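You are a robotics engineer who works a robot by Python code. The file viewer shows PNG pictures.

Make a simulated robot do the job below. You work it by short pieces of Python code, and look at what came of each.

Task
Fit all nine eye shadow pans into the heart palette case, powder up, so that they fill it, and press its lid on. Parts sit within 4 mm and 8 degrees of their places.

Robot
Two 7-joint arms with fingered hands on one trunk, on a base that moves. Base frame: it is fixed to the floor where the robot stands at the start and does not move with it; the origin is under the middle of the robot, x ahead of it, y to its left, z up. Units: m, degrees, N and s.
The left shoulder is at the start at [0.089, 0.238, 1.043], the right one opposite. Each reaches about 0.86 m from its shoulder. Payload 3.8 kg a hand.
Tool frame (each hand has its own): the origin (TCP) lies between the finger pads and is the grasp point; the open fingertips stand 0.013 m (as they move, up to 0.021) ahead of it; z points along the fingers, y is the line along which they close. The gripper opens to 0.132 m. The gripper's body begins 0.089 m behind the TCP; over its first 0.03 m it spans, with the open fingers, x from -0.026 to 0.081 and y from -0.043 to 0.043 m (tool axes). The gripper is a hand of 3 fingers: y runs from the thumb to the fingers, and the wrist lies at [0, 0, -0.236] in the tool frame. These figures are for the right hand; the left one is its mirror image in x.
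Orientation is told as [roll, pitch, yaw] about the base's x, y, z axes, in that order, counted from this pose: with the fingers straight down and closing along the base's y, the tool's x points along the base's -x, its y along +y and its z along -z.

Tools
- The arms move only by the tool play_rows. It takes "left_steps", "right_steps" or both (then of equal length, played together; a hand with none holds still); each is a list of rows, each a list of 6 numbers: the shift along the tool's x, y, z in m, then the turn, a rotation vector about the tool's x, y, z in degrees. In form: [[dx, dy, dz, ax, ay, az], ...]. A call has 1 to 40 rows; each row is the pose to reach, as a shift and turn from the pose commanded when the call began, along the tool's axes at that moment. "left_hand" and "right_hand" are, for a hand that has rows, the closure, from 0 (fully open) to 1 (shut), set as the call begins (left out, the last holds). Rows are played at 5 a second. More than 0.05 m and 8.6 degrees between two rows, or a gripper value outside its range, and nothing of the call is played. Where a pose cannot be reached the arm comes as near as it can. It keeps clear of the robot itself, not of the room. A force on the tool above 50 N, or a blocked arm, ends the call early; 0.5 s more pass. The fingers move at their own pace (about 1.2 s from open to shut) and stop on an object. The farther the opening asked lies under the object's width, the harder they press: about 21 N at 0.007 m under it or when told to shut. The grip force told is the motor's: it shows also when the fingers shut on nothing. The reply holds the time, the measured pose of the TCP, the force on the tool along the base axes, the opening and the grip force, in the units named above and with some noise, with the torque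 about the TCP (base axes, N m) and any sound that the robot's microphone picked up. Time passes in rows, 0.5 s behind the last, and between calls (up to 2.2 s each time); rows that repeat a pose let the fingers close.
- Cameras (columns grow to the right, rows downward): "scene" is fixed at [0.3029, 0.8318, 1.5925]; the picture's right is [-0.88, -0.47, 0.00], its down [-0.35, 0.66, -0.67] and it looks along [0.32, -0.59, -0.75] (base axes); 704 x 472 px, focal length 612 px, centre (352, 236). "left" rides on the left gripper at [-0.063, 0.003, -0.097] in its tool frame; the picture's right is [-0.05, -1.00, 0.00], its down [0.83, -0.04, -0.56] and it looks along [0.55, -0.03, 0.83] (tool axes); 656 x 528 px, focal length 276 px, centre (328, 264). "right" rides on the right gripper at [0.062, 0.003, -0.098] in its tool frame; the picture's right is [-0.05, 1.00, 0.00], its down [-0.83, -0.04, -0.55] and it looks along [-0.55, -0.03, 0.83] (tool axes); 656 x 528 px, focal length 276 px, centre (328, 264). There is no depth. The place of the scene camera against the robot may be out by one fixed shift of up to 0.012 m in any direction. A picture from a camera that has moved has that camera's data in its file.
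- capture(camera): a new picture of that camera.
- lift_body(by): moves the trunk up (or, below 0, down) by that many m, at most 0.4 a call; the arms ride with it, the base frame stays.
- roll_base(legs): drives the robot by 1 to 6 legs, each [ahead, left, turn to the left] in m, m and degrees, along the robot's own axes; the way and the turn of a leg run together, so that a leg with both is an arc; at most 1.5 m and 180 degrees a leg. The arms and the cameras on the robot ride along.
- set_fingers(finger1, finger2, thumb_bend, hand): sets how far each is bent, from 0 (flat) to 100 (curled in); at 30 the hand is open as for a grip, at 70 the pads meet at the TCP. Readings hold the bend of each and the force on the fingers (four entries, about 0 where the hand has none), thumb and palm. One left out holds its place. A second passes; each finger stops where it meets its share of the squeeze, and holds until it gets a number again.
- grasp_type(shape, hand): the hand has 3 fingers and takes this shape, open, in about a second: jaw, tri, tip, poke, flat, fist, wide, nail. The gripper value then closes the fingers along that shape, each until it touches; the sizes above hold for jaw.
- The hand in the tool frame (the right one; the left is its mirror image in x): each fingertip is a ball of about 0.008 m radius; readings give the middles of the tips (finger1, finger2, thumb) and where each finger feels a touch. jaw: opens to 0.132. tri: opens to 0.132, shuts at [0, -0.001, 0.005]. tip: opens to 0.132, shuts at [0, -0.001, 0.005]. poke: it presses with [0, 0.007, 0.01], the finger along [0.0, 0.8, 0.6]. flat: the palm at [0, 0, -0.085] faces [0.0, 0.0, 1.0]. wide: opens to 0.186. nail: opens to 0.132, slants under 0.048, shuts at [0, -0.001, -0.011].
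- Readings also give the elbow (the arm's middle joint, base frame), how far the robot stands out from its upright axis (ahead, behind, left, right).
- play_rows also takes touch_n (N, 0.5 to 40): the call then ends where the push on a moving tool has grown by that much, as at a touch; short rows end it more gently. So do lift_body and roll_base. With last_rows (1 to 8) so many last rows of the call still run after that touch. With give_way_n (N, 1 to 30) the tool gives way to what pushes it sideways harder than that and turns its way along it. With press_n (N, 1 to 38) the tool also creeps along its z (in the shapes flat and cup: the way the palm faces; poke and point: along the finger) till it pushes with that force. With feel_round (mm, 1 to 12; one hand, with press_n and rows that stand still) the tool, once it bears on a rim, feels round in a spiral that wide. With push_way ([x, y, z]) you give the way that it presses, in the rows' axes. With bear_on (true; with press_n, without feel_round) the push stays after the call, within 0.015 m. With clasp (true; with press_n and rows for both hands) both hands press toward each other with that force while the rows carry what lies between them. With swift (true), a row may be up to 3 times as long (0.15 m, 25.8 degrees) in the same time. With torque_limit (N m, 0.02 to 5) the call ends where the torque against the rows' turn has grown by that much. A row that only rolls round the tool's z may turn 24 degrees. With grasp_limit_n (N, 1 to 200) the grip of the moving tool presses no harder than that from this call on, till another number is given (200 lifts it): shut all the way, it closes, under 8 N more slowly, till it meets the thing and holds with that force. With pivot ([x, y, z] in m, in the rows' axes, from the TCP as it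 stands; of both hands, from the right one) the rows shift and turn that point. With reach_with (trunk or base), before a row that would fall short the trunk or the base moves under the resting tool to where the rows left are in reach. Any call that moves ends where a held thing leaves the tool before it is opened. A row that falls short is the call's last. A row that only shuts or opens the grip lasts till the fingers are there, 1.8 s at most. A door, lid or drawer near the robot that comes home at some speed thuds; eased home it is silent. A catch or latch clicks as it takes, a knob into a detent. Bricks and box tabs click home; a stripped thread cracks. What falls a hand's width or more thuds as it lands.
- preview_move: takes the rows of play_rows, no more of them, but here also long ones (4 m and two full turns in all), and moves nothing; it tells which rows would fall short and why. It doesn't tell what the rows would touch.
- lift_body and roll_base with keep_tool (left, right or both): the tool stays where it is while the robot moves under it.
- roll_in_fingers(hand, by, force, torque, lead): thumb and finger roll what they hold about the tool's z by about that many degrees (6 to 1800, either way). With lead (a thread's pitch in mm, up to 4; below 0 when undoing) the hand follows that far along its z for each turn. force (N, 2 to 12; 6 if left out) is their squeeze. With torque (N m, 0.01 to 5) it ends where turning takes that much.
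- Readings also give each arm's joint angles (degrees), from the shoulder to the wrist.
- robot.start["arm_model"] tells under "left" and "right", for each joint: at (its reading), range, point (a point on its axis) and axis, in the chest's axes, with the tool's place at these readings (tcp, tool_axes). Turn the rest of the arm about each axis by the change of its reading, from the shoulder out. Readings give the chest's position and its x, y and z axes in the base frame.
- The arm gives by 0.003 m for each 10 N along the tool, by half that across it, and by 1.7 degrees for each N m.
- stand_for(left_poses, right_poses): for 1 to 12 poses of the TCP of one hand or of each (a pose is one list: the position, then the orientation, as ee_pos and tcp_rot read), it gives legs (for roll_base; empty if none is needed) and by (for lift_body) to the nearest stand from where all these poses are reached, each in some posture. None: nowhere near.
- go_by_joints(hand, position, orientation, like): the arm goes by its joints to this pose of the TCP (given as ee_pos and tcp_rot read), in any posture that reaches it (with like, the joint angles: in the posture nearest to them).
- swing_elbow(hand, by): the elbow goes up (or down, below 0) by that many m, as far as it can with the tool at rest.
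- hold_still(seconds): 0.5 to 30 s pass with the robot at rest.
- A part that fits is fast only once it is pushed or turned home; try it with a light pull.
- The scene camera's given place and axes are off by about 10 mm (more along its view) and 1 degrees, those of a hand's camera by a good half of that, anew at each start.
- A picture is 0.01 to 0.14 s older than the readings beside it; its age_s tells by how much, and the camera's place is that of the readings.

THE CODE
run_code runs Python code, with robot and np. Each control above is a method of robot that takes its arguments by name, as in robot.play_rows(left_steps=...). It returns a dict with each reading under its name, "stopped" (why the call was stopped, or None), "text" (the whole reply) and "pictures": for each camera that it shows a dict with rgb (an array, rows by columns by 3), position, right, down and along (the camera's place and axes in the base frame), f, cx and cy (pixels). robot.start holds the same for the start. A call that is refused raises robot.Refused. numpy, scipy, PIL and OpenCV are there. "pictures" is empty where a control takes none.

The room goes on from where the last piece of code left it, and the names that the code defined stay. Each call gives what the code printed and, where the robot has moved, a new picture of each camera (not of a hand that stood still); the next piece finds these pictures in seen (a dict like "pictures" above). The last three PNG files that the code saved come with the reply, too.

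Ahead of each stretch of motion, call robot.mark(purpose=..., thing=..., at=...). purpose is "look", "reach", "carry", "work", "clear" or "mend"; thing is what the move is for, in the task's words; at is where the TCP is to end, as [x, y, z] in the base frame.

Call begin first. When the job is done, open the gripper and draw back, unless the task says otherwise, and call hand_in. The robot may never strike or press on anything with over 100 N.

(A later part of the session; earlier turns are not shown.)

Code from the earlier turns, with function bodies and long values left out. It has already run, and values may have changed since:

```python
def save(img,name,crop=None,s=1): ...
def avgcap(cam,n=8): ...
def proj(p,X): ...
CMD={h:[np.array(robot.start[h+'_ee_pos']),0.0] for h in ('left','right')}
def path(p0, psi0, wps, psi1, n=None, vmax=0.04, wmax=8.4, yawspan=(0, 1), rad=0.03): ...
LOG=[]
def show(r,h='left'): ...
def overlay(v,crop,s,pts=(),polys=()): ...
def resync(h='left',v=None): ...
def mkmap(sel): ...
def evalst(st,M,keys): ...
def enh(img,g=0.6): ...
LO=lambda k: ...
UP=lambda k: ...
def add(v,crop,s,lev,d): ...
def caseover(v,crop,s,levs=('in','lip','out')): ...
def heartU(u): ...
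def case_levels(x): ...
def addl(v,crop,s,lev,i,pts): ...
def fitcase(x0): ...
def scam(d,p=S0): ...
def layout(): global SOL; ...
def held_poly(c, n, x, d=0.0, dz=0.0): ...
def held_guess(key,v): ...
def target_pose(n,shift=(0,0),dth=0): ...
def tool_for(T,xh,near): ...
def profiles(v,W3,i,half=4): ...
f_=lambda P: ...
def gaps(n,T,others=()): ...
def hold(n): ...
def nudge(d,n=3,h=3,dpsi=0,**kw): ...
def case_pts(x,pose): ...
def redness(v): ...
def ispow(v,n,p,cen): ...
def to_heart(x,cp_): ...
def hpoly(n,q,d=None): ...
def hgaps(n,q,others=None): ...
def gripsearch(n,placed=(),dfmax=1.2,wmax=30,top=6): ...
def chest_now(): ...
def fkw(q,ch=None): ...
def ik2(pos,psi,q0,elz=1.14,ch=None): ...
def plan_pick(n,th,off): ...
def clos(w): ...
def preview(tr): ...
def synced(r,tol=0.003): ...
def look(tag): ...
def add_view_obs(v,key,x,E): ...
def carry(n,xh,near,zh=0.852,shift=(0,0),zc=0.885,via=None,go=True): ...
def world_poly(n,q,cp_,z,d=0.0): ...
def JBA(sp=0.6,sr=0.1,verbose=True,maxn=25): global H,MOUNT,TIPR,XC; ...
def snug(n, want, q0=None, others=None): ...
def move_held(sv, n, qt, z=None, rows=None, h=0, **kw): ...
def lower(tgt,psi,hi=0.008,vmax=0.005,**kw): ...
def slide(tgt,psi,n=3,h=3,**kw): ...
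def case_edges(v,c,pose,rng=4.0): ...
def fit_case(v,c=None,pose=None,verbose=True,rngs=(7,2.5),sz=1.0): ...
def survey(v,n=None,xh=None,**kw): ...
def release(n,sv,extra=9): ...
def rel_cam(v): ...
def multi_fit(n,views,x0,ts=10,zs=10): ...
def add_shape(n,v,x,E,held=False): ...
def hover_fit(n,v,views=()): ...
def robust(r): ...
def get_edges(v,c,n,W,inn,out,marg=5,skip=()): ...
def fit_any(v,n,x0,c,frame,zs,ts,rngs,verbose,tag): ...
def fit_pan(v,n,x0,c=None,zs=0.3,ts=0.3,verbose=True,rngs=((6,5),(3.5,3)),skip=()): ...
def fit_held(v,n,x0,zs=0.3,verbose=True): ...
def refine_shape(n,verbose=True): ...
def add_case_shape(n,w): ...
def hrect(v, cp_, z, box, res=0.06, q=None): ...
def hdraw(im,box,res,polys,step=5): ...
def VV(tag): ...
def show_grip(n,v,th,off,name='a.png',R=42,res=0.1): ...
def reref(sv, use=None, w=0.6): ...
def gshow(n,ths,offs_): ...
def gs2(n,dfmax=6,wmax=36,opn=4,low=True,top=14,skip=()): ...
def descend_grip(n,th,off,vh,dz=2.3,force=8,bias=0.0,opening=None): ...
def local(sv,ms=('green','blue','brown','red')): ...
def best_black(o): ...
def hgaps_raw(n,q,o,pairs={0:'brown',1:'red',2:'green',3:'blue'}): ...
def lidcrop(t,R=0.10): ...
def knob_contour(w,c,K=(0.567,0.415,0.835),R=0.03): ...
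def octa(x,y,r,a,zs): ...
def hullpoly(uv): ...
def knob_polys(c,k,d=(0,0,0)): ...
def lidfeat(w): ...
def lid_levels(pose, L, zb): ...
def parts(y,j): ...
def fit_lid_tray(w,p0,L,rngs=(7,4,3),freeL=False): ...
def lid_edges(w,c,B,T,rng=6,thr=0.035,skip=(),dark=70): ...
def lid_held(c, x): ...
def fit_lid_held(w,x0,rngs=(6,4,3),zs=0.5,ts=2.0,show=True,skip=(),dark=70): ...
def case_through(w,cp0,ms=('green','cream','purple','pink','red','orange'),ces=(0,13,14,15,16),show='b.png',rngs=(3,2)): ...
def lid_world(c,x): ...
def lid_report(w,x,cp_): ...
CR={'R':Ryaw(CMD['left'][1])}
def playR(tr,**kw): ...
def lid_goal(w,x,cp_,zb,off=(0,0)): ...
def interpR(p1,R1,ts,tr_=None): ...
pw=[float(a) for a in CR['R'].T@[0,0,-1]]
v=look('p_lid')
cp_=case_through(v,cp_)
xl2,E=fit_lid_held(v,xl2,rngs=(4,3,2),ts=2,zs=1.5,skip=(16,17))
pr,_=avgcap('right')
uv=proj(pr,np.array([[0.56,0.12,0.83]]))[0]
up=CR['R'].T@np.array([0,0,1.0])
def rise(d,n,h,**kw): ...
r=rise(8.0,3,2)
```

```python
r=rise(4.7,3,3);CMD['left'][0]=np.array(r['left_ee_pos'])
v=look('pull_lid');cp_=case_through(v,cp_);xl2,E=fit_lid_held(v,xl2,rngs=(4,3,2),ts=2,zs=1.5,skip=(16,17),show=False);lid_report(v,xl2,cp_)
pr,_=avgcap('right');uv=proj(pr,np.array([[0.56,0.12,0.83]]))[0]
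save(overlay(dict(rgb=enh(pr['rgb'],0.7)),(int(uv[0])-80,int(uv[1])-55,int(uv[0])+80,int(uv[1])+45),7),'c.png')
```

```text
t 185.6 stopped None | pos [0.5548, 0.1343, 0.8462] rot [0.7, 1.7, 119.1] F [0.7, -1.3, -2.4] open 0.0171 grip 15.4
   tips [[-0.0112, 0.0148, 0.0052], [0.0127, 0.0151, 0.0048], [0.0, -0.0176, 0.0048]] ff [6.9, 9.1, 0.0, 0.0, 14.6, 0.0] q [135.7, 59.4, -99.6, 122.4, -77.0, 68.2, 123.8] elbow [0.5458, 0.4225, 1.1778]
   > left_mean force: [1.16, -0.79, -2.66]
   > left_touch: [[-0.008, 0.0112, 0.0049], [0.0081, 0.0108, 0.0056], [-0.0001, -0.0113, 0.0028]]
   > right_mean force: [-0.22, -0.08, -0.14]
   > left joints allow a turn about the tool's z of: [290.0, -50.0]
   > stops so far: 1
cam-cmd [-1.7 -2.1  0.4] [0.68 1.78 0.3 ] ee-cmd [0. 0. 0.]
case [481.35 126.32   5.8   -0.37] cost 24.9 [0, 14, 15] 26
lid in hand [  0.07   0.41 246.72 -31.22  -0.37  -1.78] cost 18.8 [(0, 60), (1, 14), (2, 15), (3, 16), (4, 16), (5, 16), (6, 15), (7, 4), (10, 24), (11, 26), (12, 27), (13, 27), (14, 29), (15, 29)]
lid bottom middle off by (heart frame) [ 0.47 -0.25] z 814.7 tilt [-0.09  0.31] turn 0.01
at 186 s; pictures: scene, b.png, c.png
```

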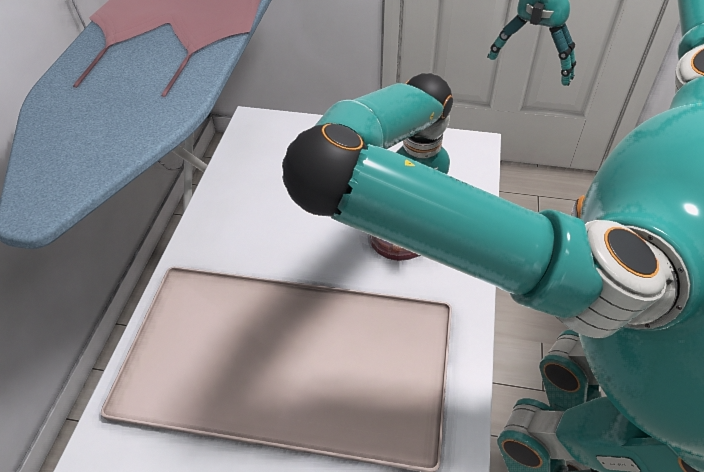

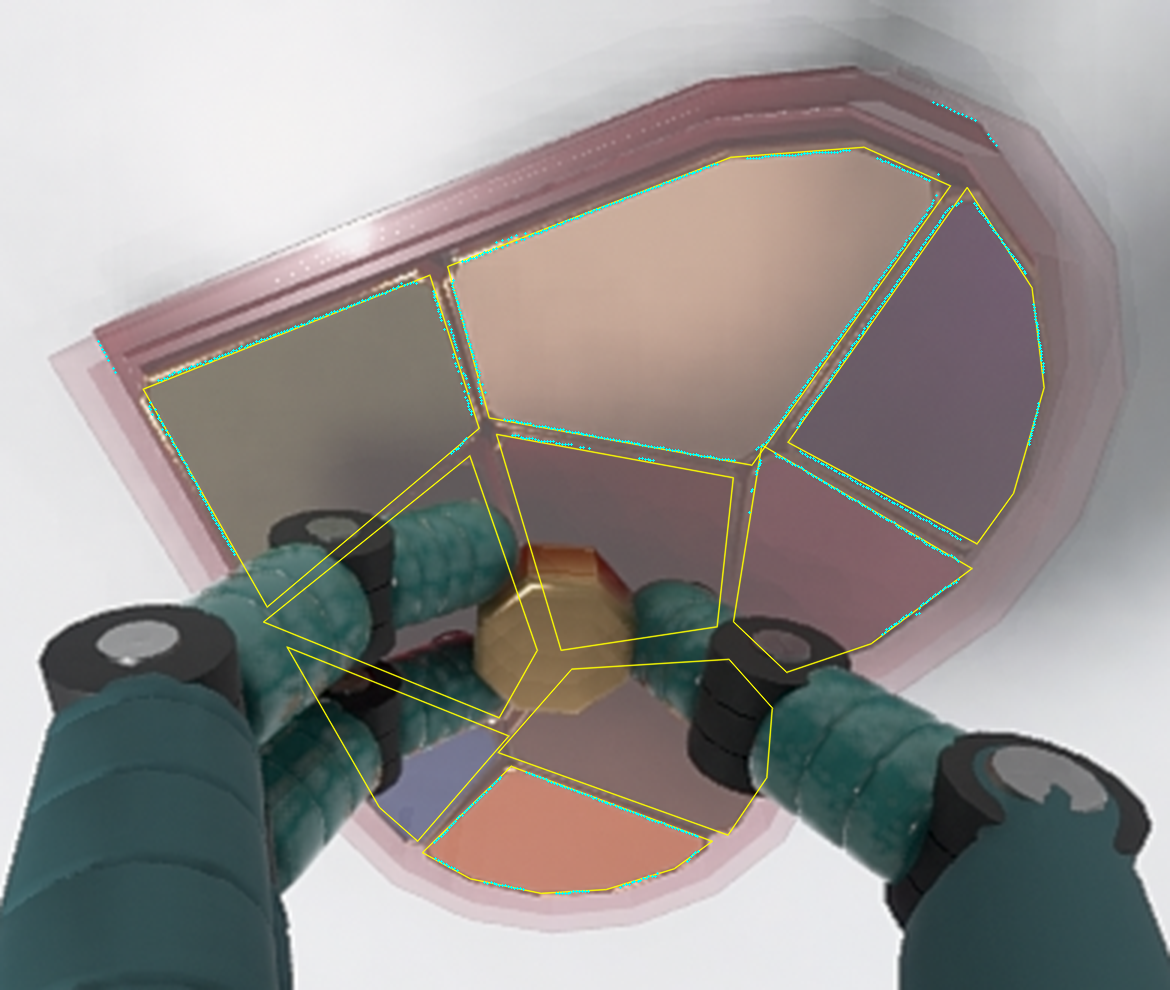

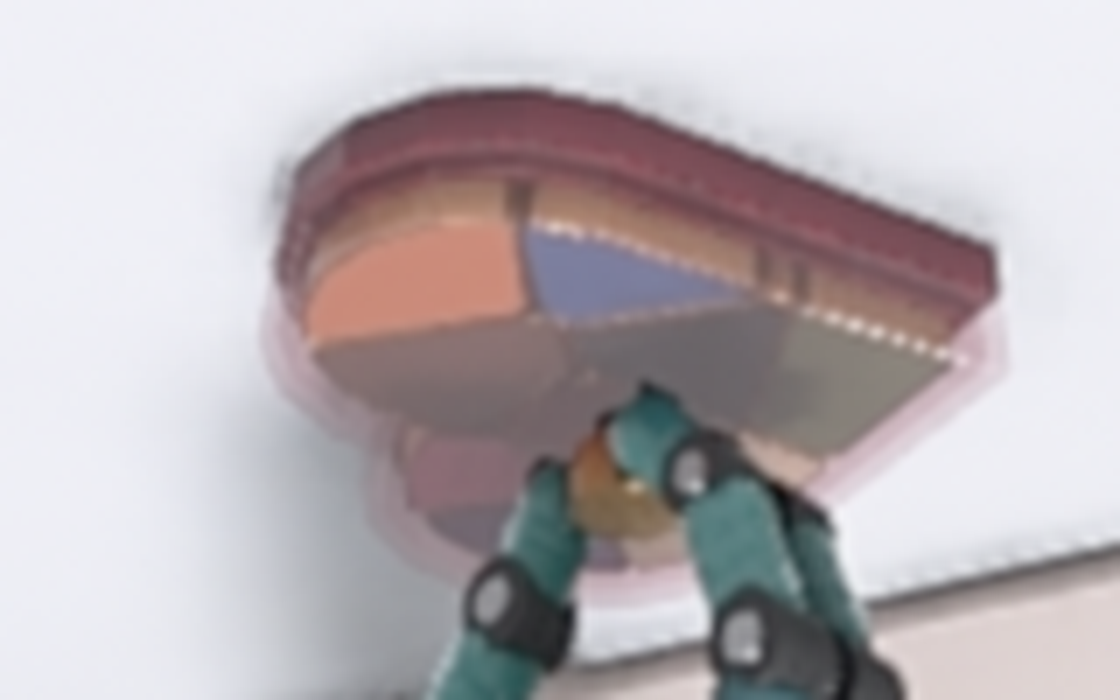

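```python
end=np.array([0.53,0.34,0.96])
robot.mark(purpose='clear',thing='lid',at=[*map(float,end)])
r=rise(-0.8,1,0,left_hand=clos(36));r=None
p=np.array(LOG[-1]['left_ee_pos']);CMD['left'][0]=p.copy();R0=CR['R'].copy()
if LOG[-1]['left_opening']>0.028:
    tr=path(p,0,[[p[0],p[1],0.93],end],0,vmax=0.03,rad=0.04)
    k=next(i for i,(q,y) in enumerate(tr) if q[2]>0.868)+1
    r=playR([(q,R0) for q,y in tr[:k]])
    r=playR([(q,R0) for q,y in tr[k:]],left_hand=0.0)
ps,_=avgcap('scene');save(overlay(dict(rgb=enh(ps['rgb'],0.8)),(360,170,470,270),9),'b.png')
pr,_=avgcap('right');uv=proj(pr,np.array([[0.56,0.12,0.83]]))[0]
save(overlay(dict(rgb=enh(pr['rgb'],0.7)),(int(uv[0])-80,int(uv[1])-55,int(uv[0])+80,int(uv[1])+45),7),'c.png')
```

```text
t 186.9 stopped None | pos [0.5519, 0.1348, 0.8454] rot [0.7, 1.7, 119.1] F [-0.4, 0.2, 0.9] open 0.0366 grip 0.1
   tips [[-0.0116, 0.026, 0.0052], [0.0117, 0.026, 0.0046], [-0.0008, -0.0271, 0.0036]] ff [0.0, 0.1, 0.0, 0.0, 0.0, 0.1] q [135.7, 59.5, -99.6, 122.7, -77.0, 68.2, 124.0] elbow [0.5434, 0.4252, 1.1776]
   > left joints allow a turn about the tool's z of: [300.0, -50.0]
   > stops so far: 1
t 187.9 stopped None | pos [0.5535, 0.1348, 0.8758] rot [0.7, 1.9, 119.1] F [0.3, -0.1, -0.2] open 0.0364 grip 0.1
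   tips [[-0.0116, 0.026, 0.0052], [0.0117, 0.026, 0.0046], [-0.0008, -0.0271, 0.0036]] ff [0.0, 0.0, 0.0, 0.0, 0.1, 0.0] q [138.2, 60.9, -97.2, 122.1, -73.0, 71.3, 122.4] elbow [0.5375, 0.4302, 1.187]
   > left joints allow a turn about the tool's z of: [300.0, -50.0]
   > stops so far: 1
t 190.4 stopped None | pos [0.5318, 0.3402, 0.9603] rot [0.7, 1.9, 119.1] F [0.9, 0.0, 0.0] open 0.1312 grip 0.1
   tips [[-0.0116, 0.0736, 0.0046], [0.012, 0.0743, 0.0049], [-0.0004, -0.0751, 0.0031]] ff [0.0, 0.0, 0.0, 0.0, 0.0, 0.0] q [142.4, 103.6, -90.6, 132.7, -63.4, 91.6, 95.6] elbow [0.3883, 0.6077, 1.1677]
   > left joints allow a turn about the tool's z of: [260.0, -70.0]
   > stops so far: 1
at 190 s; pictures: scene, left, b.png, c.png
```

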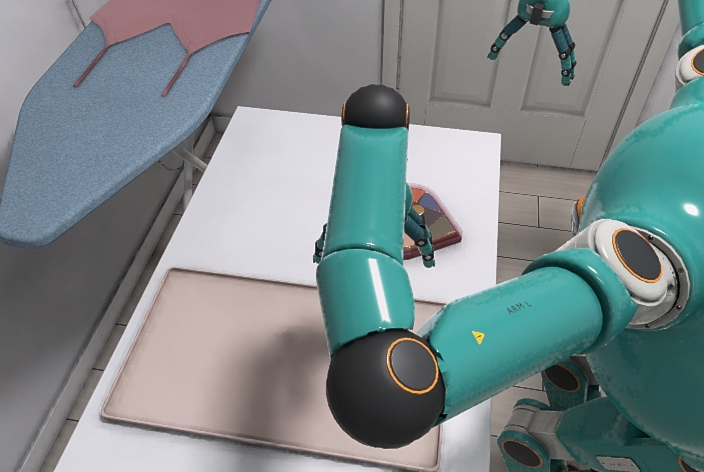

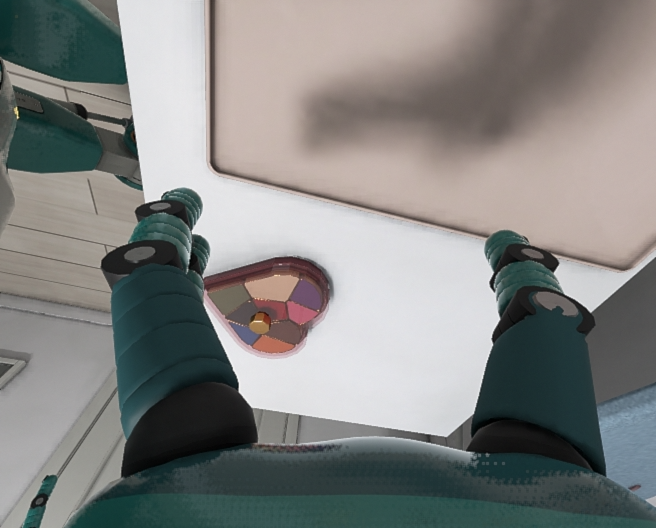

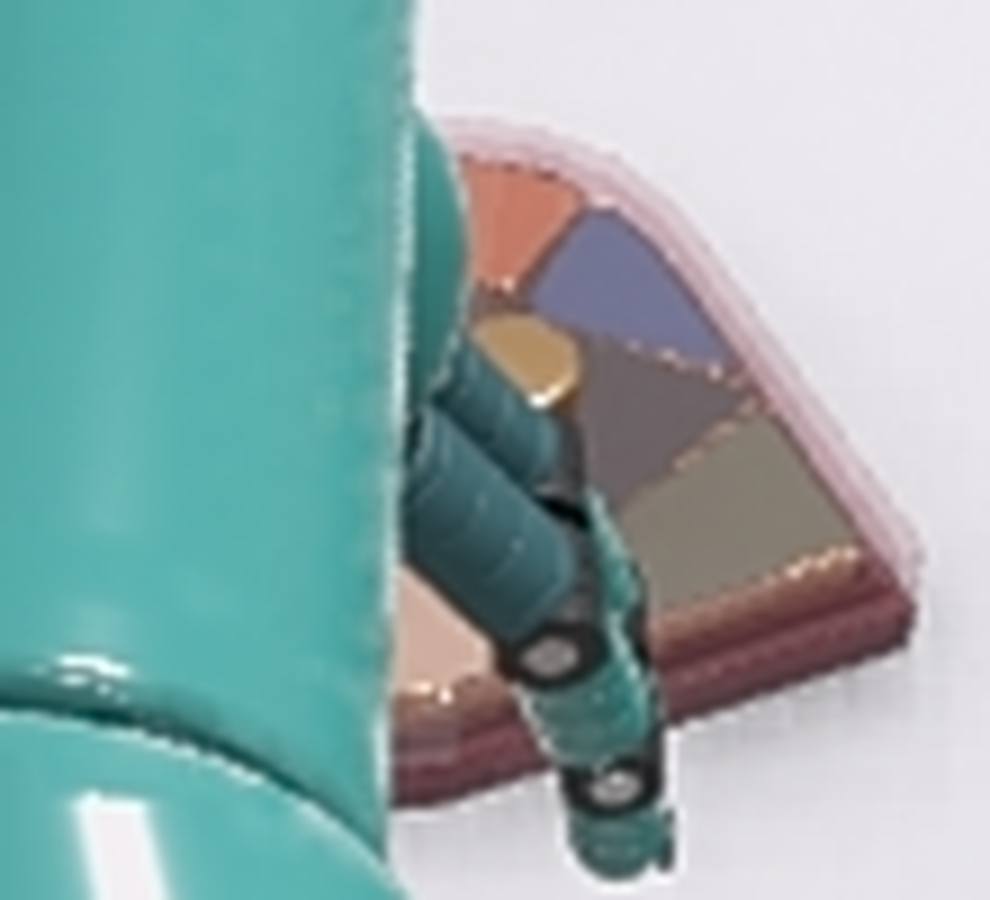

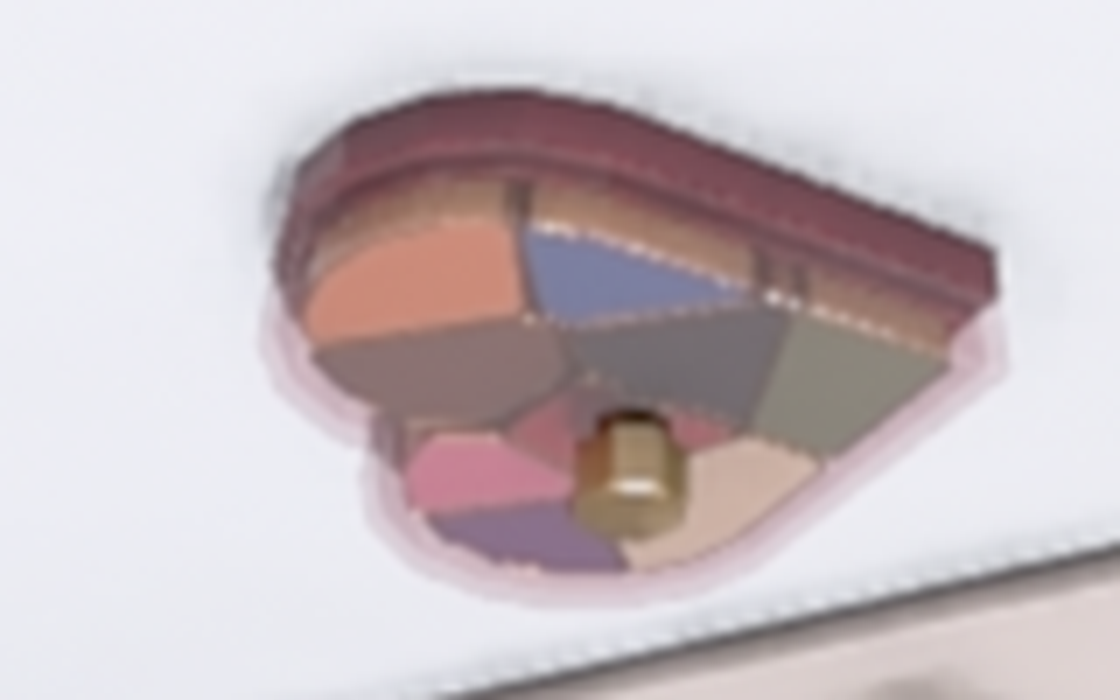

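Request:
hand_in()

```text
Handed in.
```

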